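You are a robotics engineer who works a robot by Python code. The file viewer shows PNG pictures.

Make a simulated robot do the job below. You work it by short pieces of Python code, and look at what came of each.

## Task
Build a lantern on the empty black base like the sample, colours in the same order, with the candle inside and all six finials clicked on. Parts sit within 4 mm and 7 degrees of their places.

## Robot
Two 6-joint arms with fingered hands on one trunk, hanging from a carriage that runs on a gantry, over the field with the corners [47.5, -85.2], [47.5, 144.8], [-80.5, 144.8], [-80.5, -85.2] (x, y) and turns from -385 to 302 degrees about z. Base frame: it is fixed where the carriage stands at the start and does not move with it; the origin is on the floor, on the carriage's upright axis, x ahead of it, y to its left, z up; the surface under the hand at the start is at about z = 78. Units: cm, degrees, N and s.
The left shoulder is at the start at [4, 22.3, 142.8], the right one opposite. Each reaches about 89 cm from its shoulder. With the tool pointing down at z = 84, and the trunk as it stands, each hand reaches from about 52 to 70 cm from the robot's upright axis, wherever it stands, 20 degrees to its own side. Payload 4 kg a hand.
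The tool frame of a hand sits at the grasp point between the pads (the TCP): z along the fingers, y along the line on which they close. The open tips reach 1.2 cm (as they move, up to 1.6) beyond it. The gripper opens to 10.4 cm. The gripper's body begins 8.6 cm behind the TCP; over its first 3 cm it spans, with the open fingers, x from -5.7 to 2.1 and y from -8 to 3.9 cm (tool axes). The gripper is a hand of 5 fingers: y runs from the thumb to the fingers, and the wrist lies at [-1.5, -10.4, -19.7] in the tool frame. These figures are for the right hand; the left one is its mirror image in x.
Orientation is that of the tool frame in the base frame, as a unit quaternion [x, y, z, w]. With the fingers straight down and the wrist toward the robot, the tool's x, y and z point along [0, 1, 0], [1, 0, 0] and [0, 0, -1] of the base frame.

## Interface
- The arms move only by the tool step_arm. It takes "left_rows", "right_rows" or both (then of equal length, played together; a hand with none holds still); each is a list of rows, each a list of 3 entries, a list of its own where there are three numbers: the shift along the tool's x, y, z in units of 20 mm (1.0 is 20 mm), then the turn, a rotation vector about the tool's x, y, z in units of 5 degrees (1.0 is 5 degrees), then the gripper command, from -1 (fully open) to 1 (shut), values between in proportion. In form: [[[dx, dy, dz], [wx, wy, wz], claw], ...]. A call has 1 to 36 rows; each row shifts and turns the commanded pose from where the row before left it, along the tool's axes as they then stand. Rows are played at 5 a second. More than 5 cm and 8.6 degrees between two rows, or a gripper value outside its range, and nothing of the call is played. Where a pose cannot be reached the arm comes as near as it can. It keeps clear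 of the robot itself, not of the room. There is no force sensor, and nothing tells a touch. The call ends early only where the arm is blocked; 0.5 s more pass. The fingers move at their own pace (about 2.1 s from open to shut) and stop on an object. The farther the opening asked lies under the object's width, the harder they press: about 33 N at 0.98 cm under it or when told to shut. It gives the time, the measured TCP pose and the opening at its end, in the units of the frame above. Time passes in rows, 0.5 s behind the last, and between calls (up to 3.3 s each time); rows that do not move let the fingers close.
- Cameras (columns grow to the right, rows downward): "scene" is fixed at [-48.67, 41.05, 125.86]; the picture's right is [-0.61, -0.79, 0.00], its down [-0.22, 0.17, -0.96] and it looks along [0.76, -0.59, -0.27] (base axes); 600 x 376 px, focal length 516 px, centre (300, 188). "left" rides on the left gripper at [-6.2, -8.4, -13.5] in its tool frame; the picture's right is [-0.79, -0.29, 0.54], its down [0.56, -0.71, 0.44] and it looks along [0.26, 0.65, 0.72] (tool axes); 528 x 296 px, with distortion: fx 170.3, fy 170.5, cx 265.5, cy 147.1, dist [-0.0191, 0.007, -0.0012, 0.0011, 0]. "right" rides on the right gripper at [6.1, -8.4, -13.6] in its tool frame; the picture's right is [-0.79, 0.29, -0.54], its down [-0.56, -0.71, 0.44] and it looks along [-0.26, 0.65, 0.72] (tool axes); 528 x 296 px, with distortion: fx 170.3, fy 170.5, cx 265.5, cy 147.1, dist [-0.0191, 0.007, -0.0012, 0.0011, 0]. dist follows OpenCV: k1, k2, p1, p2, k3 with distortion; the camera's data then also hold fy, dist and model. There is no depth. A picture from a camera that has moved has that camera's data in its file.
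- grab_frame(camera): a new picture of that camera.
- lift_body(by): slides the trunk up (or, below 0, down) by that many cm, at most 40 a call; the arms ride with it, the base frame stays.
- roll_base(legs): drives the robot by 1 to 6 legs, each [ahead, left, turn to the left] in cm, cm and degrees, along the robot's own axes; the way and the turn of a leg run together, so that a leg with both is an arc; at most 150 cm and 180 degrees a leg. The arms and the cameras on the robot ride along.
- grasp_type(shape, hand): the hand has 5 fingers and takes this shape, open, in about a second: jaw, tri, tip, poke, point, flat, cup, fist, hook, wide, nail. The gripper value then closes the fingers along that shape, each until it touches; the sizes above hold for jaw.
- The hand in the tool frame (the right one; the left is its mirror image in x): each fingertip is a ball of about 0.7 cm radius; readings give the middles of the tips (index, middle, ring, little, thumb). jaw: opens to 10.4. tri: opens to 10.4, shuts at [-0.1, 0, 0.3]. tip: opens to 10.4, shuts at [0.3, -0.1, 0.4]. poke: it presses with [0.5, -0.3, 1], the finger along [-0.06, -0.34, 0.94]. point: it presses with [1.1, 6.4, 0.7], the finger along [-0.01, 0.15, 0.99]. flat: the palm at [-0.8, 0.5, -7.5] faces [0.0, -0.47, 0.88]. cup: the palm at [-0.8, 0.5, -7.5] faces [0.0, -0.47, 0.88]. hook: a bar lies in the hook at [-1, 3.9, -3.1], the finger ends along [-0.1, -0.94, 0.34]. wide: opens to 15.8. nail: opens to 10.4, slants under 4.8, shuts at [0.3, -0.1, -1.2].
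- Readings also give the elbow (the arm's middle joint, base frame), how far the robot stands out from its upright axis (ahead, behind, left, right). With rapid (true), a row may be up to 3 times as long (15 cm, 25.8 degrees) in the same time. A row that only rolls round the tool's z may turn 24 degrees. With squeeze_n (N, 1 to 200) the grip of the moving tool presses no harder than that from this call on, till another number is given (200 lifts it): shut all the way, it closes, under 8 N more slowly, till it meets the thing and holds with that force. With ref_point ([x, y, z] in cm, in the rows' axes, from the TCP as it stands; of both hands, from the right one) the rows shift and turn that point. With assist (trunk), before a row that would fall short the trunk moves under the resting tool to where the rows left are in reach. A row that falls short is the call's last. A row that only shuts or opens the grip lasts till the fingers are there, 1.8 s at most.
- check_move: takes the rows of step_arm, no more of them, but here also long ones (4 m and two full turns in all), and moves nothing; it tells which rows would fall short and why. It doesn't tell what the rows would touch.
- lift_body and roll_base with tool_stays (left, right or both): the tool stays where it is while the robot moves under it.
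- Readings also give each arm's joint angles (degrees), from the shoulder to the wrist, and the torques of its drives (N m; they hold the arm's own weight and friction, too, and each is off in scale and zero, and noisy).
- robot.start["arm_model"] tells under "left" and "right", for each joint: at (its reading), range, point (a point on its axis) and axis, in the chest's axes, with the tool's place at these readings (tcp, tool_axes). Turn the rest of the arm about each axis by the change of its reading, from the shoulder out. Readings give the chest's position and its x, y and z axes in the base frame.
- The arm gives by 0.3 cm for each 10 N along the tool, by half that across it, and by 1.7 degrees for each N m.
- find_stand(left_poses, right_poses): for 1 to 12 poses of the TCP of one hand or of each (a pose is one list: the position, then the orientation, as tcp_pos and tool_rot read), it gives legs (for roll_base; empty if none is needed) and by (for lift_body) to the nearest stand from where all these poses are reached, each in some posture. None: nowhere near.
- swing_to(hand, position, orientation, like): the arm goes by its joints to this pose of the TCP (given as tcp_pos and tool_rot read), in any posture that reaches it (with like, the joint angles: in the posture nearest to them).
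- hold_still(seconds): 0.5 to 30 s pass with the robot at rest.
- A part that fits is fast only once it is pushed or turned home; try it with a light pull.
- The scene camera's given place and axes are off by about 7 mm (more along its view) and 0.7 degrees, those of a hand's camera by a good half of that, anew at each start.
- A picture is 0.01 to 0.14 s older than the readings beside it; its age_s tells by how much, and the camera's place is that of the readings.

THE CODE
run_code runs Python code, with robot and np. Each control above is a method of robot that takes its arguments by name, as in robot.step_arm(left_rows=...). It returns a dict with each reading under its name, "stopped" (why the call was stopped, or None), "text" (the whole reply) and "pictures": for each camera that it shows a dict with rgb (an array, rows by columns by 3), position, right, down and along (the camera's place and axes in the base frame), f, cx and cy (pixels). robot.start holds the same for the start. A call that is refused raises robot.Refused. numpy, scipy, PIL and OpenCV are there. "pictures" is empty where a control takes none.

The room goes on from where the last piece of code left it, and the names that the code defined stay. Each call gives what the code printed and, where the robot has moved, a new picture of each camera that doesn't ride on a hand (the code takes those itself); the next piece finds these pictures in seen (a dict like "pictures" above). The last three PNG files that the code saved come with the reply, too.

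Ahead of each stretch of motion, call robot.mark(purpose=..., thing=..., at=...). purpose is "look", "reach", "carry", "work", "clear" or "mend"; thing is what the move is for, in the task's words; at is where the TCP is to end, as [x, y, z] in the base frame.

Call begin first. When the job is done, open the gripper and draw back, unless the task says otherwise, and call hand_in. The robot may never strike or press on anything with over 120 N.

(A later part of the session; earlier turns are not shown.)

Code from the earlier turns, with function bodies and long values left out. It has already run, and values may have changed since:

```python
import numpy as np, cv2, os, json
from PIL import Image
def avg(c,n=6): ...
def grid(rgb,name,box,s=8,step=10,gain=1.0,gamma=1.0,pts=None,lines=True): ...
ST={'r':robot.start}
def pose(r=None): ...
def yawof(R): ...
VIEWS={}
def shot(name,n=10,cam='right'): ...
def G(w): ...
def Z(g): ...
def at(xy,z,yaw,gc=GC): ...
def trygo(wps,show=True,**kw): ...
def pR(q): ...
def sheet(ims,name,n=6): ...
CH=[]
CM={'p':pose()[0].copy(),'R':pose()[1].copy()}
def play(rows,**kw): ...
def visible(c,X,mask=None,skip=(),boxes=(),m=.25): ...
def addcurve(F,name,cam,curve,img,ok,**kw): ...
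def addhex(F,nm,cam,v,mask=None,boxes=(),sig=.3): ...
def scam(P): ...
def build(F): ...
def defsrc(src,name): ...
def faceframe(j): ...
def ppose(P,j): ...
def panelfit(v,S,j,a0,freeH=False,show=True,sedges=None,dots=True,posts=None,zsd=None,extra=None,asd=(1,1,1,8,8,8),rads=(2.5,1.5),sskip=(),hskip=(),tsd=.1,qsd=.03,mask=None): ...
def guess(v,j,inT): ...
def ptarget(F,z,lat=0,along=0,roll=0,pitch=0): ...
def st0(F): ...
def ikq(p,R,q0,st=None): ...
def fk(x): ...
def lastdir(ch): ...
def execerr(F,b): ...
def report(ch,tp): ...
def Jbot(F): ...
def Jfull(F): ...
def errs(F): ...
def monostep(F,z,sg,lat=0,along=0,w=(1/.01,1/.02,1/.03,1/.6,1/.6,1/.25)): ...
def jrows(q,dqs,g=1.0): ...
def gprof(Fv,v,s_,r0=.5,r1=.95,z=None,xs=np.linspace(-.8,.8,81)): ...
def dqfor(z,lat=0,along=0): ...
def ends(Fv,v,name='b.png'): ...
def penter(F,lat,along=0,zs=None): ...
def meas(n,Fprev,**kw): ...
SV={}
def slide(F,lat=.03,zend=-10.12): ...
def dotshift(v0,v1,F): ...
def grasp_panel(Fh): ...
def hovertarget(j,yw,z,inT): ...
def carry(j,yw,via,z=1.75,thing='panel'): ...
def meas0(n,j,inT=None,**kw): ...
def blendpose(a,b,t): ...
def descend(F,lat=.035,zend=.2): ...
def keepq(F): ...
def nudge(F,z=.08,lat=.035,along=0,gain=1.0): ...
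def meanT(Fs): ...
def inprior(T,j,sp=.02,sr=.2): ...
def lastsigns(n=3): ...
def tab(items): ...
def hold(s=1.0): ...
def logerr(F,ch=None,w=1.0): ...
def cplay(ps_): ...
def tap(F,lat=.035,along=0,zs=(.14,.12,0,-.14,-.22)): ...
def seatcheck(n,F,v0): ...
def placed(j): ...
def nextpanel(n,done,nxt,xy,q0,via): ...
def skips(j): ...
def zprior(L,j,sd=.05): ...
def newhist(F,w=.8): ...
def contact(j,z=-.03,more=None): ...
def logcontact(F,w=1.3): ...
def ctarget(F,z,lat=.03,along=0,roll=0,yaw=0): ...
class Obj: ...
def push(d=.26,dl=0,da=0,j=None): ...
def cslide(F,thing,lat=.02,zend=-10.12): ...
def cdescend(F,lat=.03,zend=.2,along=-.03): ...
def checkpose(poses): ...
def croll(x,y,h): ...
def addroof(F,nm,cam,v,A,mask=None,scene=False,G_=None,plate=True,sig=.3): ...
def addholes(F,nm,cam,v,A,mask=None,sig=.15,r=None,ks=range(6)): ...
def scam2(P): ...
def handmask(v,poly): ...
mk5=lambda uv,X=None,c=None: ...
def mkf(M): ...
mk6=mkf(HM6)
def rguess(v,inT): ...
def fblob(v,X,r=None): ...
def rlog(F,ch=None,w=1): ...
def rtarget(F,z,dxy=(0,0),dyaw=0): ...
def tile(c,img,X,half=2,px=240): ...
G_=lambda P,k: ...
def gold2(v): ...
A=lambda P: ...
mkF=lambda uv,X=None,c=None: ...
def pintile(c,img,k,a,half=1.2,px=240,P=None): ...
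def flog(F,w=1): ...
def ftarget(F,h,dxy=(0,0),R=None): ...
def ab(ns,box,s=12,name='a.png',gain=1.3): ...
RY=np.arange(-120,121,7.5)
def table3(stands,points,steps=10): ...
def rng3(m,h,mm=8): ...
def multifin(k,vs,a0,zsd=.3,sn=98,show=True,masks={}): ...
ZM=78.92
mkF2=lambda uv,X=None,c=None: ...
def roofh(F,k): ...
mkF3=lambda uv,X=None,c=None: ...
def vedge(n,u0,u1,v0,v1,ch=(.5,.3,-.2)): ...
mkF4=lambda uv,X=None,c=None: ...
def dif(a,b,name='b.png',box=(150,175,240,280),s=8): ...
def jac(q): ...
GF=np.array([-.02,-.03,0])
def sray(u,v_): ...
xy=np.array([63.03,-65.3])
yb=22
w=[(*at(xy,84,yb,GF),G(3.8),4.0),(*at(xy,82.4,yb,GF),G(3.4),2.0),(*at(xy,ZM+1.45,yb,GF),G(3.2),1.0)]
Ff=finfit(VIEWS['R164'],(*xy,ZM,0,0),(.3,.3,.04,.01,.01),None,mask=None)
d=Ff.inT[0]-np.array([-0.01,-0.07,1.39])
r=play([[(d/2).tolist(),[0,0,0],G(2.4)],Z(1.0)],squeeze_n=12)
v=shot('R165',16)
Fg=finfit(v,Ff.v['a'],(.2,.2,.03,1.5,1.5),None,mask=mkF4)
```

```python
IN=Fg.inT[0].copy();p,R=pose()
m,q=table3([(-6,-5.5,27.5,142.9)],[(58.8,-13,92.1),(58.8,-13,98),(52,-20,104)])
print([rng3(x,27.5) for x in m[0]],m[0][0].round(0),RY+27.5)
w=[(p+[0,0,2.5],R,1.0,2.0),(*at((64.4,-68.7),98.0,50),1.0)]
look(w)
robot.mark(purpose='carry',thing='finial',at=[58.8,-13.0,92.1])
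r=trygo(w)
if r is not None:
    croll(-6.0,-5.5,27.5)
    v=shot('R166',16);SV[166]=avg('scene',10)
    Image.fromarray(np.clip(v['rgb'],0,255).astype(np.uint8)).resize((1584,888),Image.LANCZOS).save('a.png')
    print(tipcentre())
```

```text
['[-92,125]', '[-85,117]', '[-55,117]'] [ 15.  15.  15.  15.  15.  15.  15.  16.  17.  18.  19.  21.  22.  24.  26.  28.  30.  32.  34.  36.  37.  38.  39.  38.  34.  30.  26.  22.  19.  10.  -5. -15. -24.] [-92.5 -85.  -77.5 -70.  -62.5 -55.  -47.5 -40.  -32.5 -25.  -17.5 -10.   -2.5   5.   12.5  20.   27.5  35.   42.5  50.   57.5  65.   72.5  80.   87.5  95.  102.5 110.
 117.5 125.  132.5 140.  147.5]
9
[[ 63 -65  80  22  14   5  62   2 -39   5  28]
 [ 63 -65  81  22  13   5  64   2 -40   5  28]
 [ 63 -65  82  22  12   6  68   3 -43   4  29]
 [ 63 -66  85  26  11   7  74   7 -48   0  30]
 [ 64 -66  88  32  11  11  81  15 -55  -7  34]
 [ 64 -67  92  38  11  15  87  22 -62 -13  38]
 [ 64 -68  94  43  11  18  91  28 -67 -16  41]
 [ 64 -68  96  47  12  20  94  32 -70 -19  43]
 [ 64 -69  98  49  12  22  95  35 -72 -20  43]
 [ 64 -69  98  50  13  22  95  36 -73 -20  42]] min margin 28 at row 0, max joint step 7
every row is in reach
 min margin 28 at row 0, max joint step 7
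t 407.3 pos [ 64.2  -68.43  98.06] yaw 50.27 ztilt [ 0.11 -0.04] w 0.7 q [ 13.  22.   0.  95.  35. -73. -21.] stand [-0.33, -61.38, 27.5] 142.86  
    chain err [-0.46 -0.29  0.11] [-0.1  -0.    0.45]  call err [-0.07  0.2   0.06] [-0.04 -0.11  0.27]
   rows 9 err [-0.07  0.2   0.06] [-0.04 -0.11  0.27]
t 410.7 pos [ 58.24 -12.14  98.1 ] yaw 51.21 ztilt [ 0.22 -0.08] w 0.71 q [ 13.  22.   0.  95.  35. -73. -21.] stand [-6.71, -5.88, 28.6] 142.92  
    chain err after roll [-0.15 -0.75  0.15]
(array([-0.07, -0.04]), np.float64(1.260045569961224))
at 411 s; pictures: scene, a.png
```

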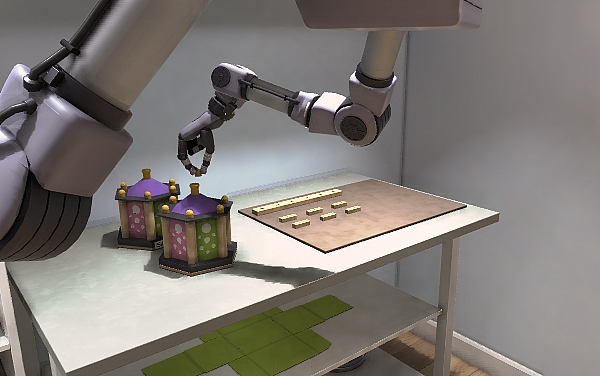

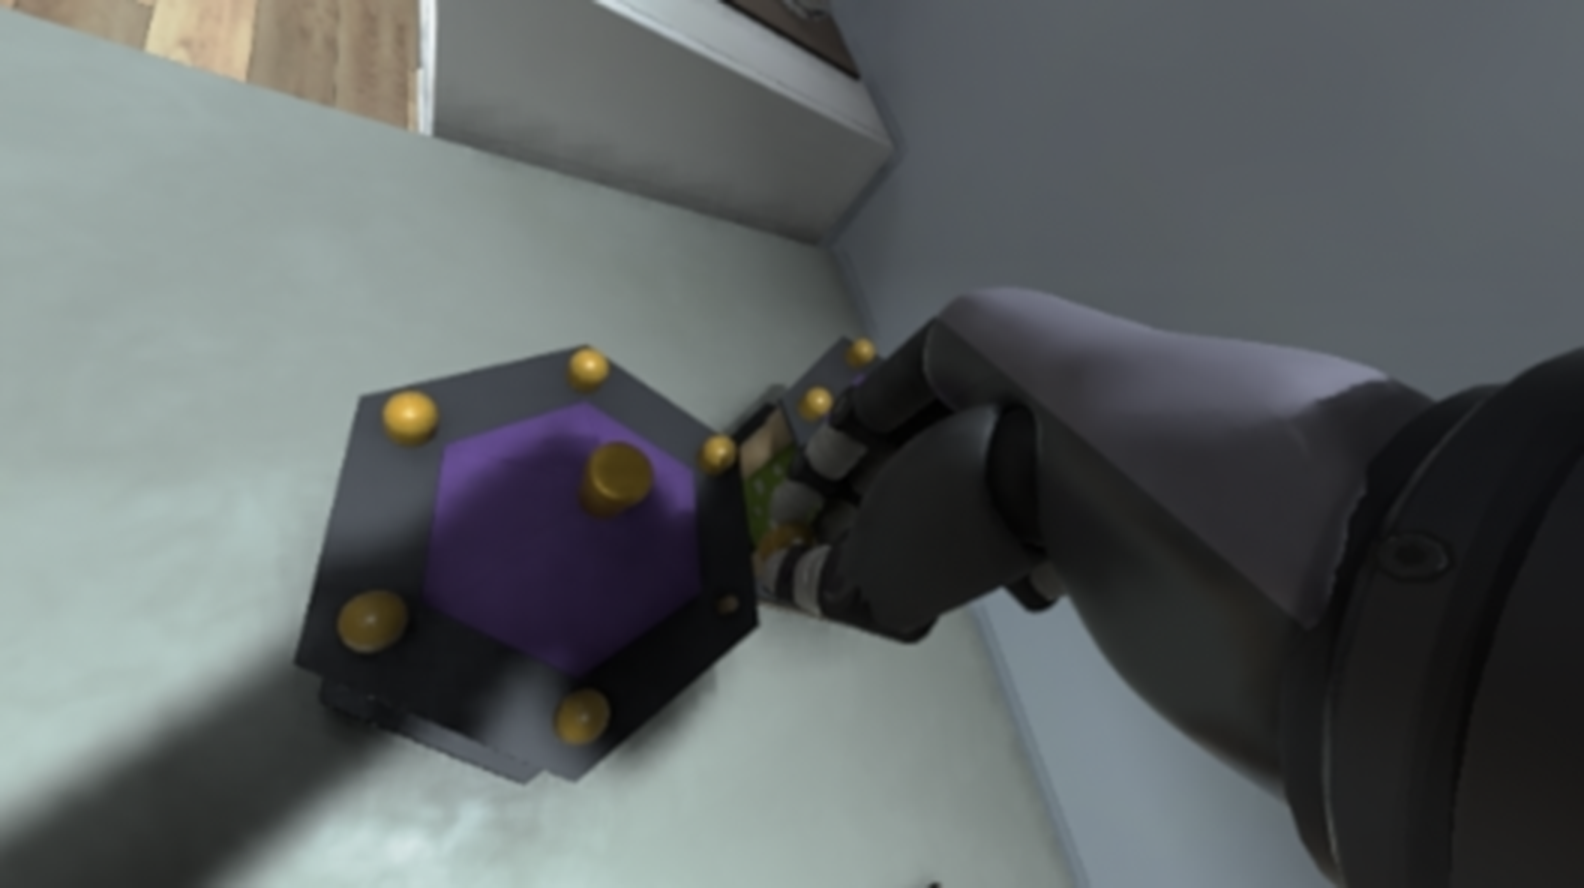

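```python
print(ST['r']['right_fingertips'])
IN=np.array([-0.05,-0.08,1.42])
F=hoverfit(166,5,IN,insd=(.15,.15,.2),roofsd=.06,mkH=mkF4,smask=lambda uv:uv[:,1]>-1000,new=False)
pins(F,(5,),scene=False)
ab([165,166],(240,155,295,205),12) if False else None
ims=[]
for n in (165,166):
    g=VIEWS['R%d'%n]['rgb'].astype(float);g=np.clip(g*(1.2 if n==165 else 2.6),0,255).astype(np.uint8)
    grid(g,'b.png',(235,155,290,210),14,lines=False);ims.append(np.array(Image.open('b.png')))
sheet(ims,'b.png',2)
```

```text
[[0.61, 1.02, 0.4], [-1.0, 0.81, 0.3], [-2.71, -0.44, -6.55], [-4.28, -0.7, -7.12], [-0.11, -1.3, 0.27]]
  finial [ 58.21 -12.24  96.52  -2.54   2.65] +- [0.07 0.05 0.06 1.87 2.38] d [ 0.    0.01 -0.01 -0.06  0.1  -0.1 ] in tool [-0.1  -0.15  1.54] axis [-0.6  3.6] r,h [0.75] [0.98]
  H-1 n5 0.13/0.26; Hfoot n3 -0.40/0.26; Hdome n8 -0.10/0.23; S-1 n3 0.35/0.32; S1 n3 0.48/0.19; Sfoot n3 0.33/0.11; Sdome n7 0.53/0.33; Hrp0 n7 0.08/0.04; Hrc0 n8 -0.17/0.13; Hrp1 n10 0.10/0.08; Hrc1 n8 -0.21/0.08; Hrp2 n10 0.24/0.05; Hrc2 n8 -0.16/0.16; Hrp3 n7 0.21/0.28; Hrc3 n8 -0.24/0.13; Hrp4 n10 0.05/0.08; Hrc4 n8 -0.08/0.16; Hrp5 n8 0.00/0.30; Hrc5 n8 0.01/0.14
  ERR xy, height over roof [-0.61  0.76  5.81] roof [ 0.01  0.02 -0.01  0.05 -0.06  0.17] tips (array([-0.07, -0.04]), np.float64(1.260045569961224)) torques [10.04, 9.57, 0.56, 8.76, -0.46, 1.09, 0.04]
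  pin - hole [(5, [-0.0, 0.01])]
at 411 s; pictures: t.png, a.png, b.png
```

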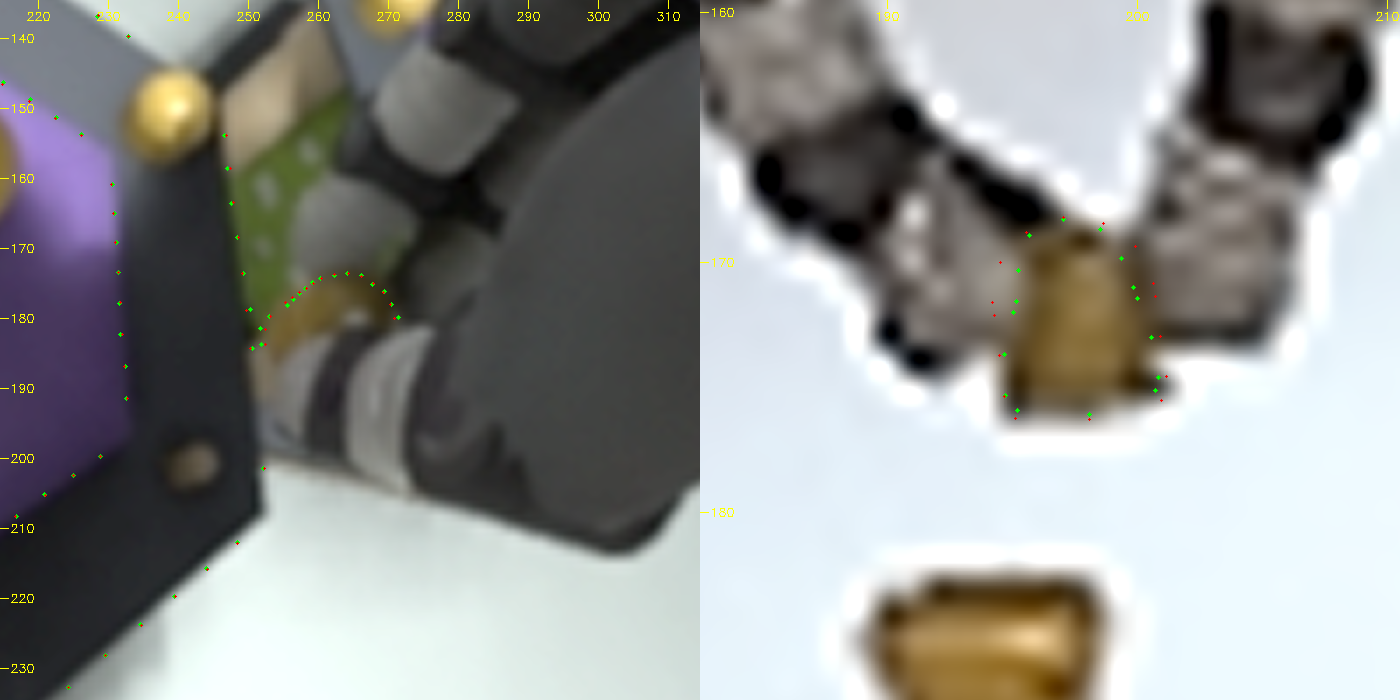

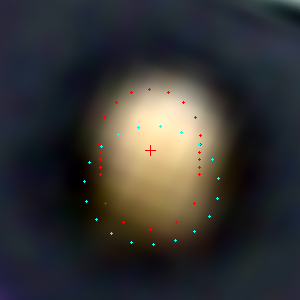

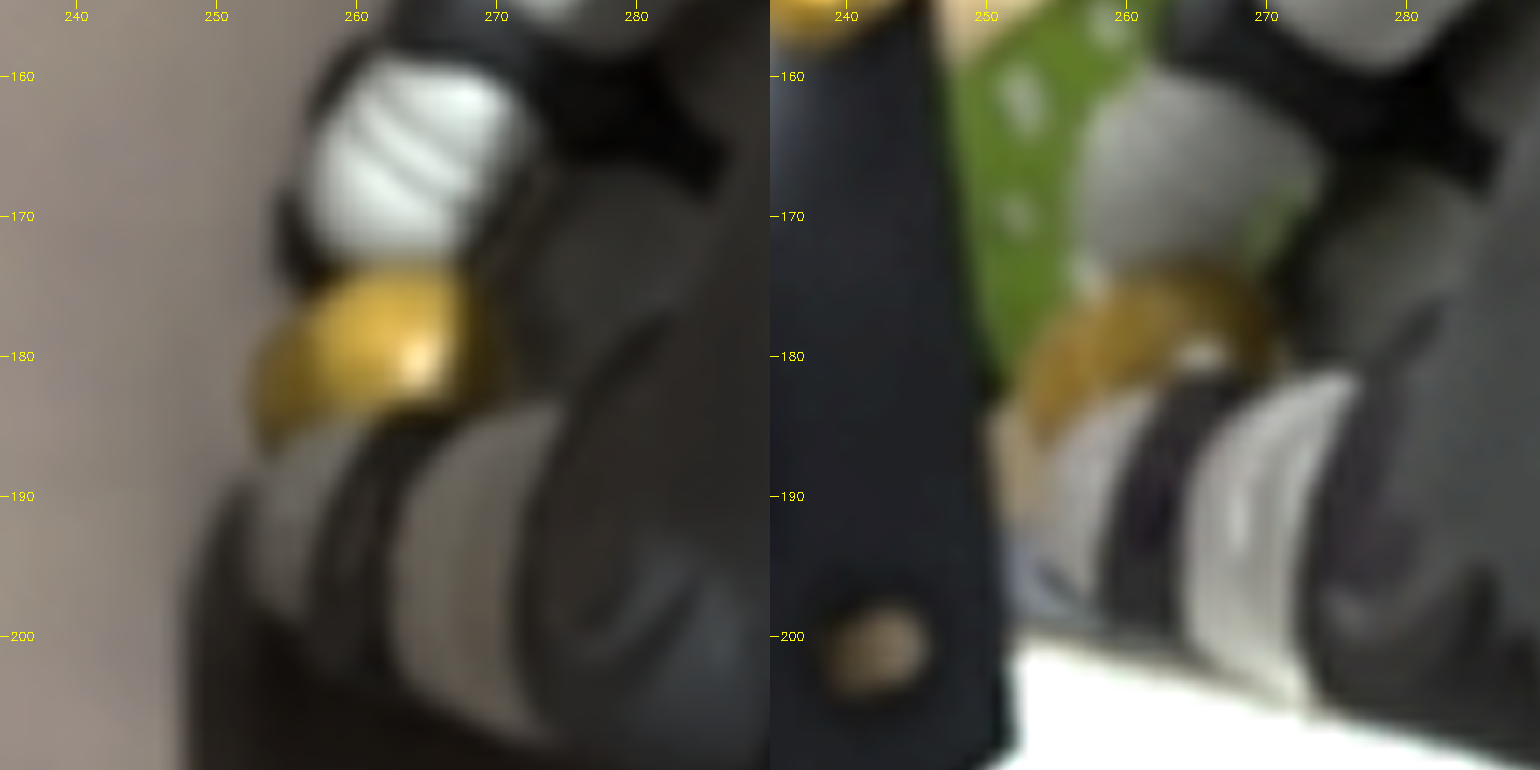

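```python
for n in list(range(143,151))+list(range(153,162))+[165,166]:
    v=VIEWS.get('R%d'%n)
    if v is not None: print(n,v['tp'].round(2),round(yawof(v['tR']),1),v['w'],v['tips'][[0,1,4]].round(2).tolist())
SV[166]=avg('scene',30);shot('R166',30)
grid(np.clip(SV[166]['rgb'],0,255).astype(np.uint8),'a.png',(183,158,213,184),40,lines=False)
ims=[]
for n in (156,157,145,166):
    g=VIEWS['R%d'%n]['rgb'].astype(float);c=g[170:190,250:272].mean();g=np.clip(g*110/c,0,255).astype(np.uint8)
    grid(g,'b.png',(243,160,283,200),12,lines=False);ims.append(np.array(Image.open('b.png')))
sheet(ims,'b.png',4)
```

```text
143 [ 28.82 -59.34  79.52] -70.2 2.27 [[0.67, 1.84, 0.46], [-1.02, 1.9, 0.39], [-0.05, -1.87, 0.28]]
144 [ 28.84 -59.24  79.59] -70.2 0.58 [[0.61, 0.81, 0.55], [-1.1, 0.76, 0.44], [-0.12, -1.52, 0.33]]
145 [60.18 -6.16 95.69] -61.9 0.59 [[0.6, 0.9, 0.44], [-1.1, 0.76, 0.44], [-0.01, -1.31, 0.31]]
146 [59.78 -6.14 93.53] -61.9 0.59 [[0.6, 0.9, 0.44], [-1.1, 0.76, 0.44], [-0.01, -1.31, 0.31]]
147 [59.85 -6.16 92.66] -61.9 0.59 [[0.6, 0.9, 0.44], [-1.1, 0.76, 0.44], [-0.01, -1.31, 0.31]]
148 [59.84 -6.21 92.07] -62.0 0.63 [[0.6, 0.9, 0.44], [-1.04, 0.69, 0.45], [-0.01, -1.31, 0.31]]
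149 [59.7  -6.19 92.57] -62.1 0.6 [[0.6, 0.9, 0.44], [-0.98, 0.79, 0.38], [-0.01, -1.31, 0.31]]
150 [59.69 -6.28 91.88] -62.1 2.79 [[0.72, 2.08, 0.43], [-1.01, 2.14, 0.5], [-0.04, -2.2, 0.35]]
153 [ 45.14 -65.75  80.27] -23.4 3.39 [[0.8, 2.29, 0.39], [-1.07, 2.3, 0.35], [0.0, -2.46, 0.35]]
154 [ 45.26 -65.86  80.42] -23.4 0.89 [[0.62, 0.88, 0.42], [-1.0, 0.7, 0.41], [0.01, -1.67, 0.32]]
155 [ 45.15 -65.85  99.39] -23.4 0.64 [[0.62, 0.77, 0.42], [-0.85, 0.8, 0.35], [-0.01, -1.27, 0.31]]
156 [54.19 -1.83 99.35] -8.2 0.64 [[0.62, 0.77, 0.42], [-0.85, 0.8, 0.35], [-0.01, -1.27, 0.31]]
157 [54.56 -1.7  93.69] -8.1 0.62 [[0.62, 0.77, 0.42], [-0.85, 0.8, 0.35], [-0.01, -1.27, 0.31]]
158 [54.55 -1.73 92.94] -8.2 0.77 [[0.52, 0.65, 0.29], [-0.96, 0.68, 0.22], [-0.12, -1.37, 0.35]]
159 [54.55 -1.52 92.2 ] -8.1 0.77 [[0.6, 0.53, 0.25], [-0.96, 0.68, 0.22], [-0.12, -1.37, 0.35]]
160 [54.4  -1.64 92.66] -8.2 0.62 [[0.6, 0.53, 0.25], [-1.05, 0.74, 0.29], [0.02, -1.37, 0.29]]
161 [54.52 -1.62 92.25] -8.2 2.86 [[0.72, 2.08, 0.41], [-1.01, 2.14, 0.29], [-0.12, -2.16, 0.32]]
165 [ 63.16 -65.29  80.24] 21.9 0.84 [[0.61, 1.02, 0.4], [-0.99, 0.86, 0.41], [0.03, -1.53, 0.26]]
166 [ 58.24 -12.14  98.1 ] 51.2 0.71 [[0.61, 1.02, 0.4], [-1.0, 0.81, 0.3], [-0.11, -1.3, 0.27]]
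    G_=G_ or (lambda P,k:FG[k]);c=cam(F.v);g=gold3(v) if img is None else img
    for part in parts:
        addcurve(F,nm+str(part),cam,cv,g,ok,sig=sig,thr=thr,pol='halfS' if v['rgb'].shape[1]==600 else 'half')
at 411 s; pictures: a.png, b.png
```

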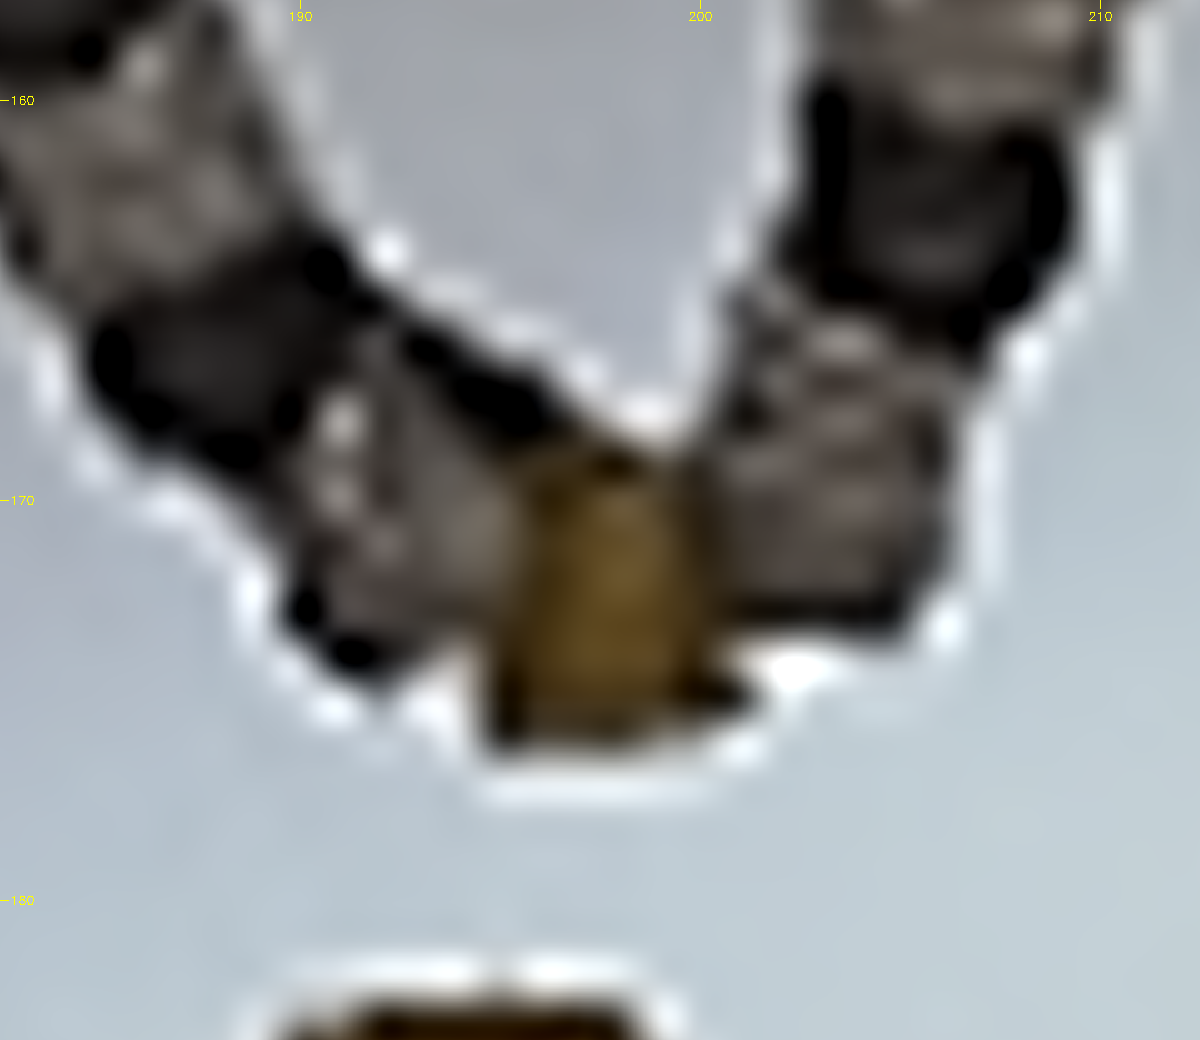

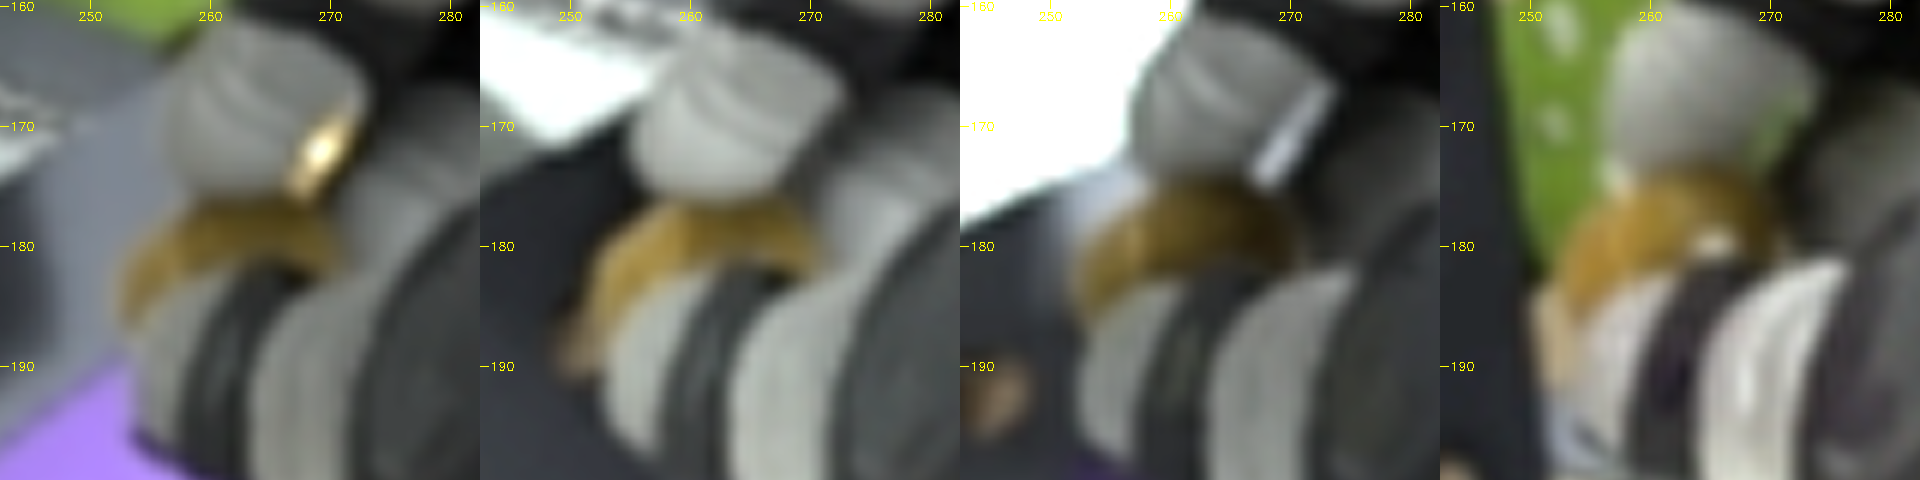

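```python
IN=np.array([-0.06,-0.12,1.40])
mk166=lambda uv,X=None,c=None:mkF4(uv)&~((uv[:,0]<253.5)&(uv[:,1]>181.5))
F=hoverfit(166,5,IN,insd=(.1,.1,.1),roofsd=.05,mkH=mk166,smask=lambda uv:uv[:,1]>173.5,new=False)
FH=[];flog(F)
print(CM['p'],yawof(CM['R']),np.degrees(CM['R'][:2,2]),np.degrees(pose()[1][:2,2]))
```

```text
finial [ 58.22 -12.29  96.65  -2.48  -1.21] +- [0.07 0.06 0.06 1.95 2.65] d [-0.01  0.   -0.   -0.05  0.09 -0.1 ] in tool [-0.14 -0.16  1.4 ] axis [2.3 1.2] r,h [0.76] [0.97]
  H-1 n5 0.02/0.25; Hdome n8 0.01/0.19; Sfoot n3 0.03/0.18; Hrp0 n7 0.13/0.03; Hrc0 n8 -0.15/0.08; Hrp1 n10 0.13/0.09; Hrc1 n8 -0.23/0.06; Hrp2 n10 0.22/0.05; Hrc2 n8 -0.22/0.13; Hrp3 n7 0.22/0.29; Hrc3 n8 -0.22/0.21; Hrp4 n10 0.13/0.07; Hrc4 n8 -0.20/0.20; Hrp5 n8 0.10/0.28; Hrc5 n8 -0.10/0.14
  ERR xy, height over roof [-0.6   0.71  5.94] roof [ 0.01  0.01  0.    0.03 -0.06  0.17] tips (array([-0.07, -0.04]), np.float64(1.260045569961224)) torques [10.04, 9.57, 0.56, 8.76, -0.46, 1.09, 0.04]
  finial - chain [-0.18 -0.68  0.11]
[ 58.39 -11.39  97.95] 50.917835967898924 [0.1  0.06] [ 0.22 -0.08]
at 411 s; pictures: t.png
```

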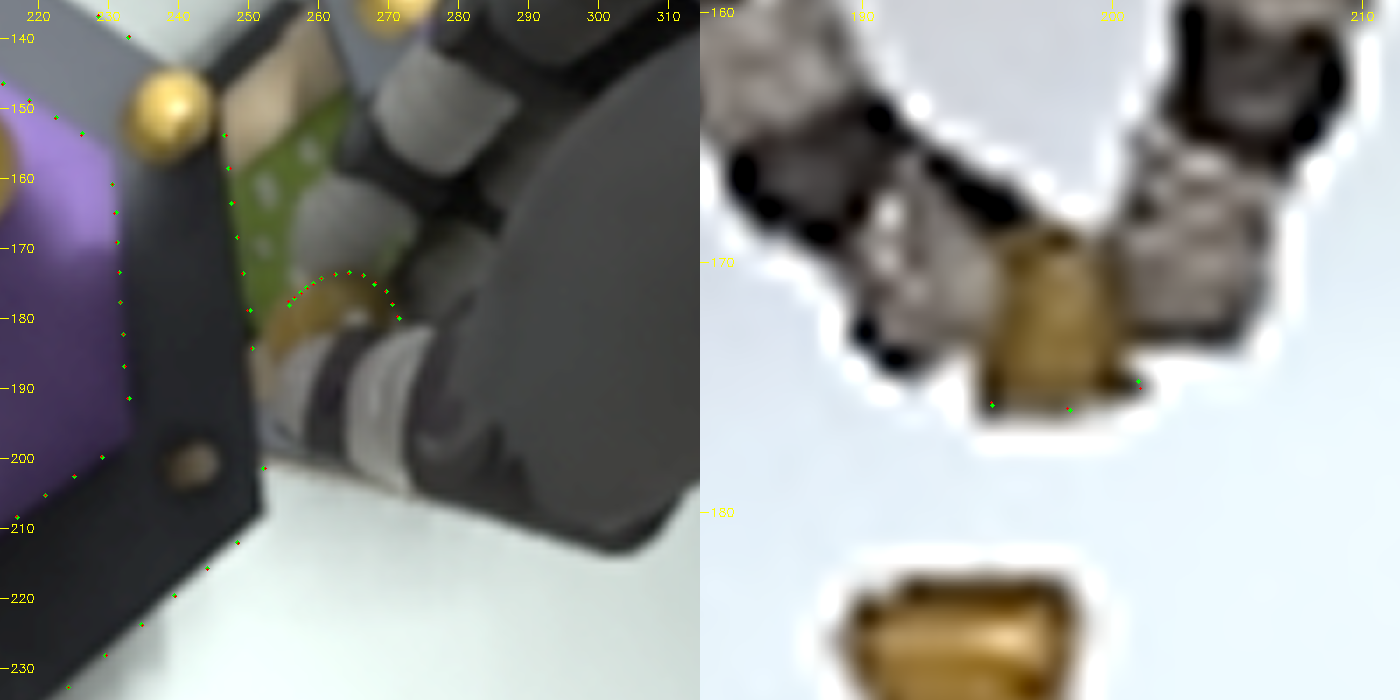

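```python
IN=F.inT[0].copy()
p0=CM['p'].copy();R0c=CM['R'].copy();T,_=ftarget(F,1.55)
us=[.08,.28,.55,.78,.92,1.0];ux=[.15,.5,.85,1,1,1]
ps=[(np.r_[p0[:2]+(T[:2]-p0[:2])*a,p0[2]+(T[2]-p0[2])*b],R0c) for a,b in zip(ux,us)]
print(checkpose([(pose()[0]+T-p0,pose()[1])]))
cplay(ps)
F=hoverfit(167,5,IN,insd=(.08,.08,.06),roofsd=.04,mkH=mkF4,smask=lambda uv:uv[:,1]>1000)
flog(F,2)
v=VIEWS['R167'];Image.fromarray(np.clip(v['rgb']*1.3,0,255).astype(np.uint8)).resize((1584,888),Image.LANCZOS).save('a.png')
```

```text
every row is in reach
t 412.8 pos [ 58.99 -12.87  93.67] yaw 51.21 ztilt [ 0.22 -0.08] w 0.64 q [ 13.  21.   0.  87.  36. -66. -26.] stand [-6.72, -5.84, 28.6] 142.92  
    chain err [-0.   -0.76  0.11] [-0.14 -0.11  0.29]  call err [ 0.14 -0.01 -0.04] [0. 0. 0.]
  finial [ 58.85 -13.04  92.25   0.69  -0.23] +- [0.06 0.05 0.07 1.74 2.39] d [-0.01  0.01 -0.03 -0.01  0.09 -0.08] in tool [-0.07 -0.17  1.42] axis [-0.3 -0.7] r,h [0.77] [0.97]
  H-1 n5 -0.06/0.04; Hfoot n4 -0.03/0.06; Hdome n7 0.02/0.10; Hrp0 n7 0.18/0.03; Hrc0 n3 -0.25/0.16; Hrp1 n7 0.13/0.09; Hrc1 n8 -0.23/0.09; Hrp2 n10 0.26/0.10; Hrc2 n8 -0.24/0.10; Hrp3 n9 0.04/0.50; Hrc3 n8 -0.14/0.31; Hrp4 n9 0.10/0.08; Hrc4 n8 -0.10/0.24; Hrp5 n3 0.30/0.14; Hrc5 n8 -0.18/0.12
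  ERR xy, height over roof [ 0.03 -0.04  1.54] roof [ 0.   -0.    0.01  0.01 -0.07  0.12] tips (array([-0.14, -0.07]), np.float64(1.2286428210293616)) torques [10.03, 9.78, 0.53, 8.76, -0.36, 1.06, 0.03]
  finial - chain [-0.09 -0.76  0.12]
at 413 s; pictures: scene, t.png, a.png
```

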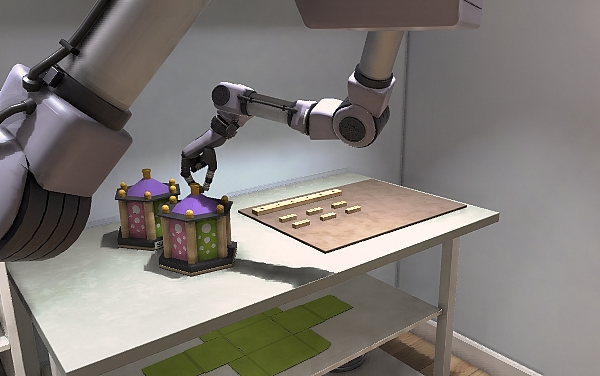

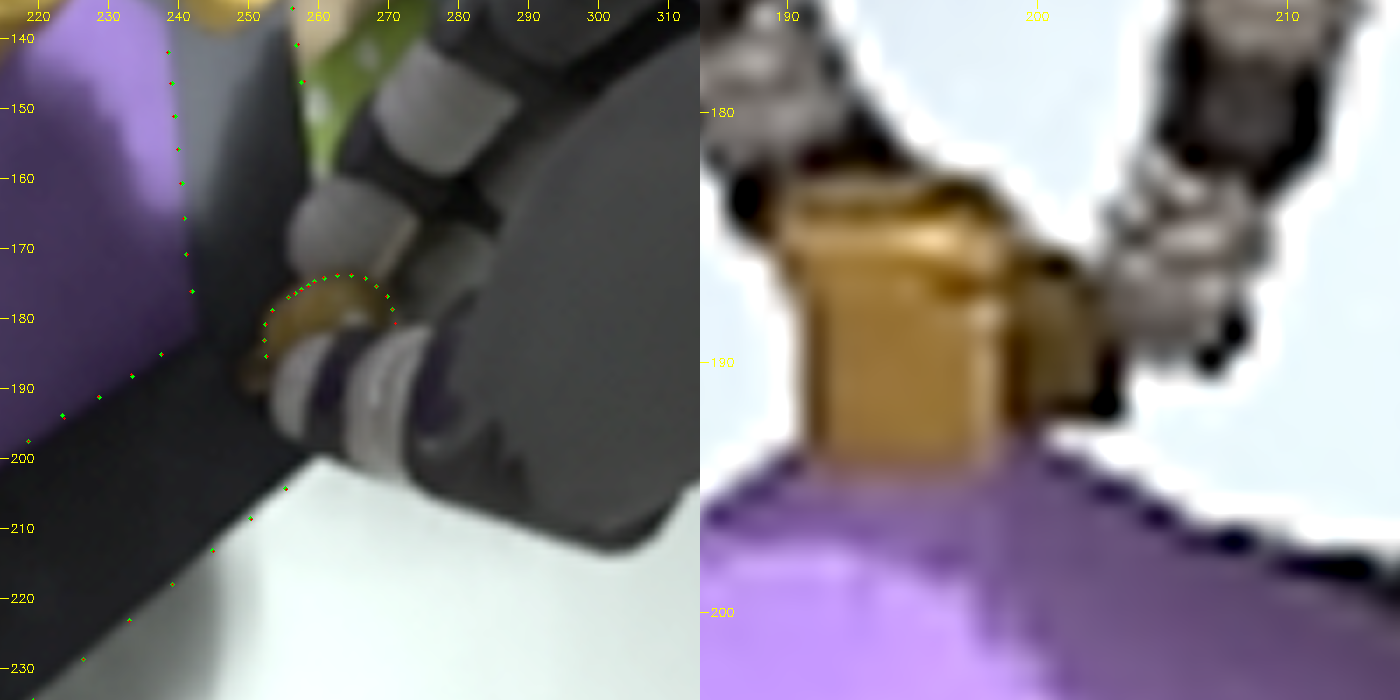

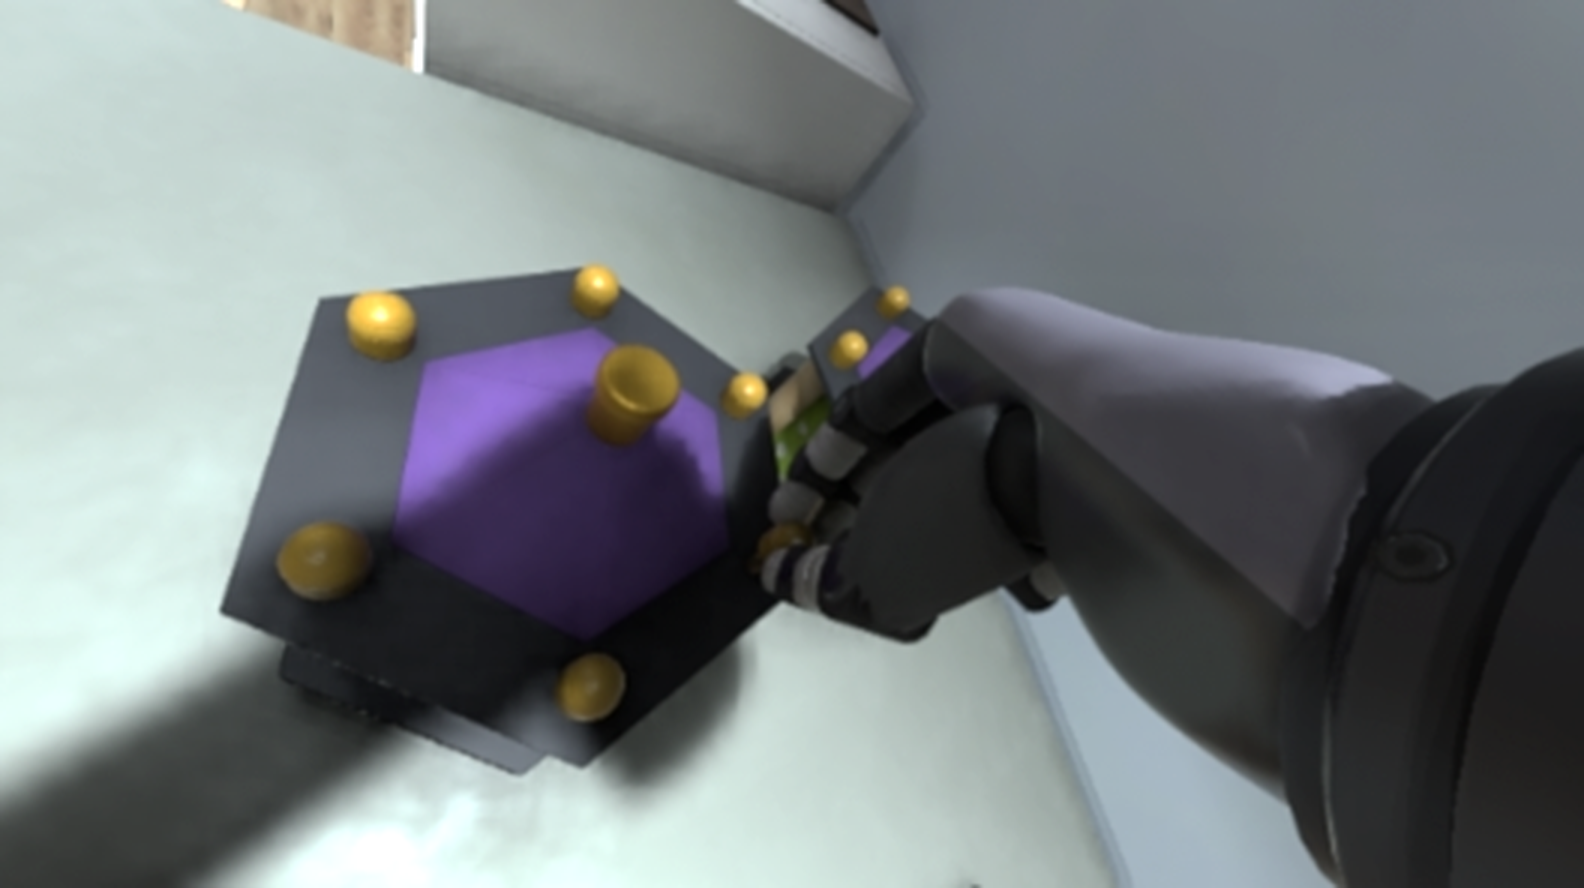

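```python
IN=F.inT[0].copy()
cplay([ftarget(F,h) for h in (1.3,1.0,.75,.6)])
F=hoverfit(168,5,IN,insd=(.07,.07,.06),roofsd=.04,mkH=mkF4,smask=lambda uv:uv[:,1]>1000)
flog(F,2);print(ST['r']['right_fingertips'])
dif(168,167)
```

```text
t 413.9 pos [ 58.94 -12.95  92.81] yaw 50.99 ztilt [ 0.07 -0.15] w 0.63 q [ 13.  21.   0.  85.  36. -65. -27.] stand [-6.72, -5.84, 28.6] 142.92  
    chain err [-0.05 -0.86  0.2 ] [-0.21  0.03  0.07]  call err [-0.05 -0.09  0.08] [-0.07  0.15 -0.22]
  finial [ 58.77 -13.09  91.32  -0.47   0.16] +- [0.06 0.05 0.06 1.76 2.38] d [ 0.    0.02  0.01  0.    0.1  -0.12] in tool [-0.08 -0.19  1.42] axis [0.1 0.4] r,h [0.76] [0.97]
  H-1 n5 0.01/0.10; Hfoot n3 -0.06/0.11; Hdome n7 -0.01/0.14; Hrp0 n7 0.14/0.04; Hrp1 n7 0.10/0.11; Hrc1 n8 -0.25/0.09; Hrp2 n10 0.25/0.10; Hrc2 n8 -0.23/0.09; Hrp3 n10 0.09/0.51; Hrc3 n8 -0.07/0.28; Hrp4 n8 0.00/0.09; Hrc4 n8 -0.07/0.27; Hrp5 n2 0.10/0.12; Hrc5 n8 -0.12/0.22
  ERR xy, height over roof [-0.04 -0.09  0.61] roof [-0.   -0.01 -0.    0.   -0.07  0.18] tips (array([-0.14, -0.07]), np.float64(1.2286428210293616)) torques [10.38, 8.86, 0.82, 8.6, -0.39, 1.15, 0.01]
  finial - chain [-0.16 -0.8   0.13]
[[0.62, 0.89, 0.34], [-1.0, 0.81, 0.3], [-2.71, -0.44, -6.55], [-4.28, -0.7, -7.12], [-0.11, -1.3, 0.27]]
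at 414 s; pictures: scene, t.png, b.png
```

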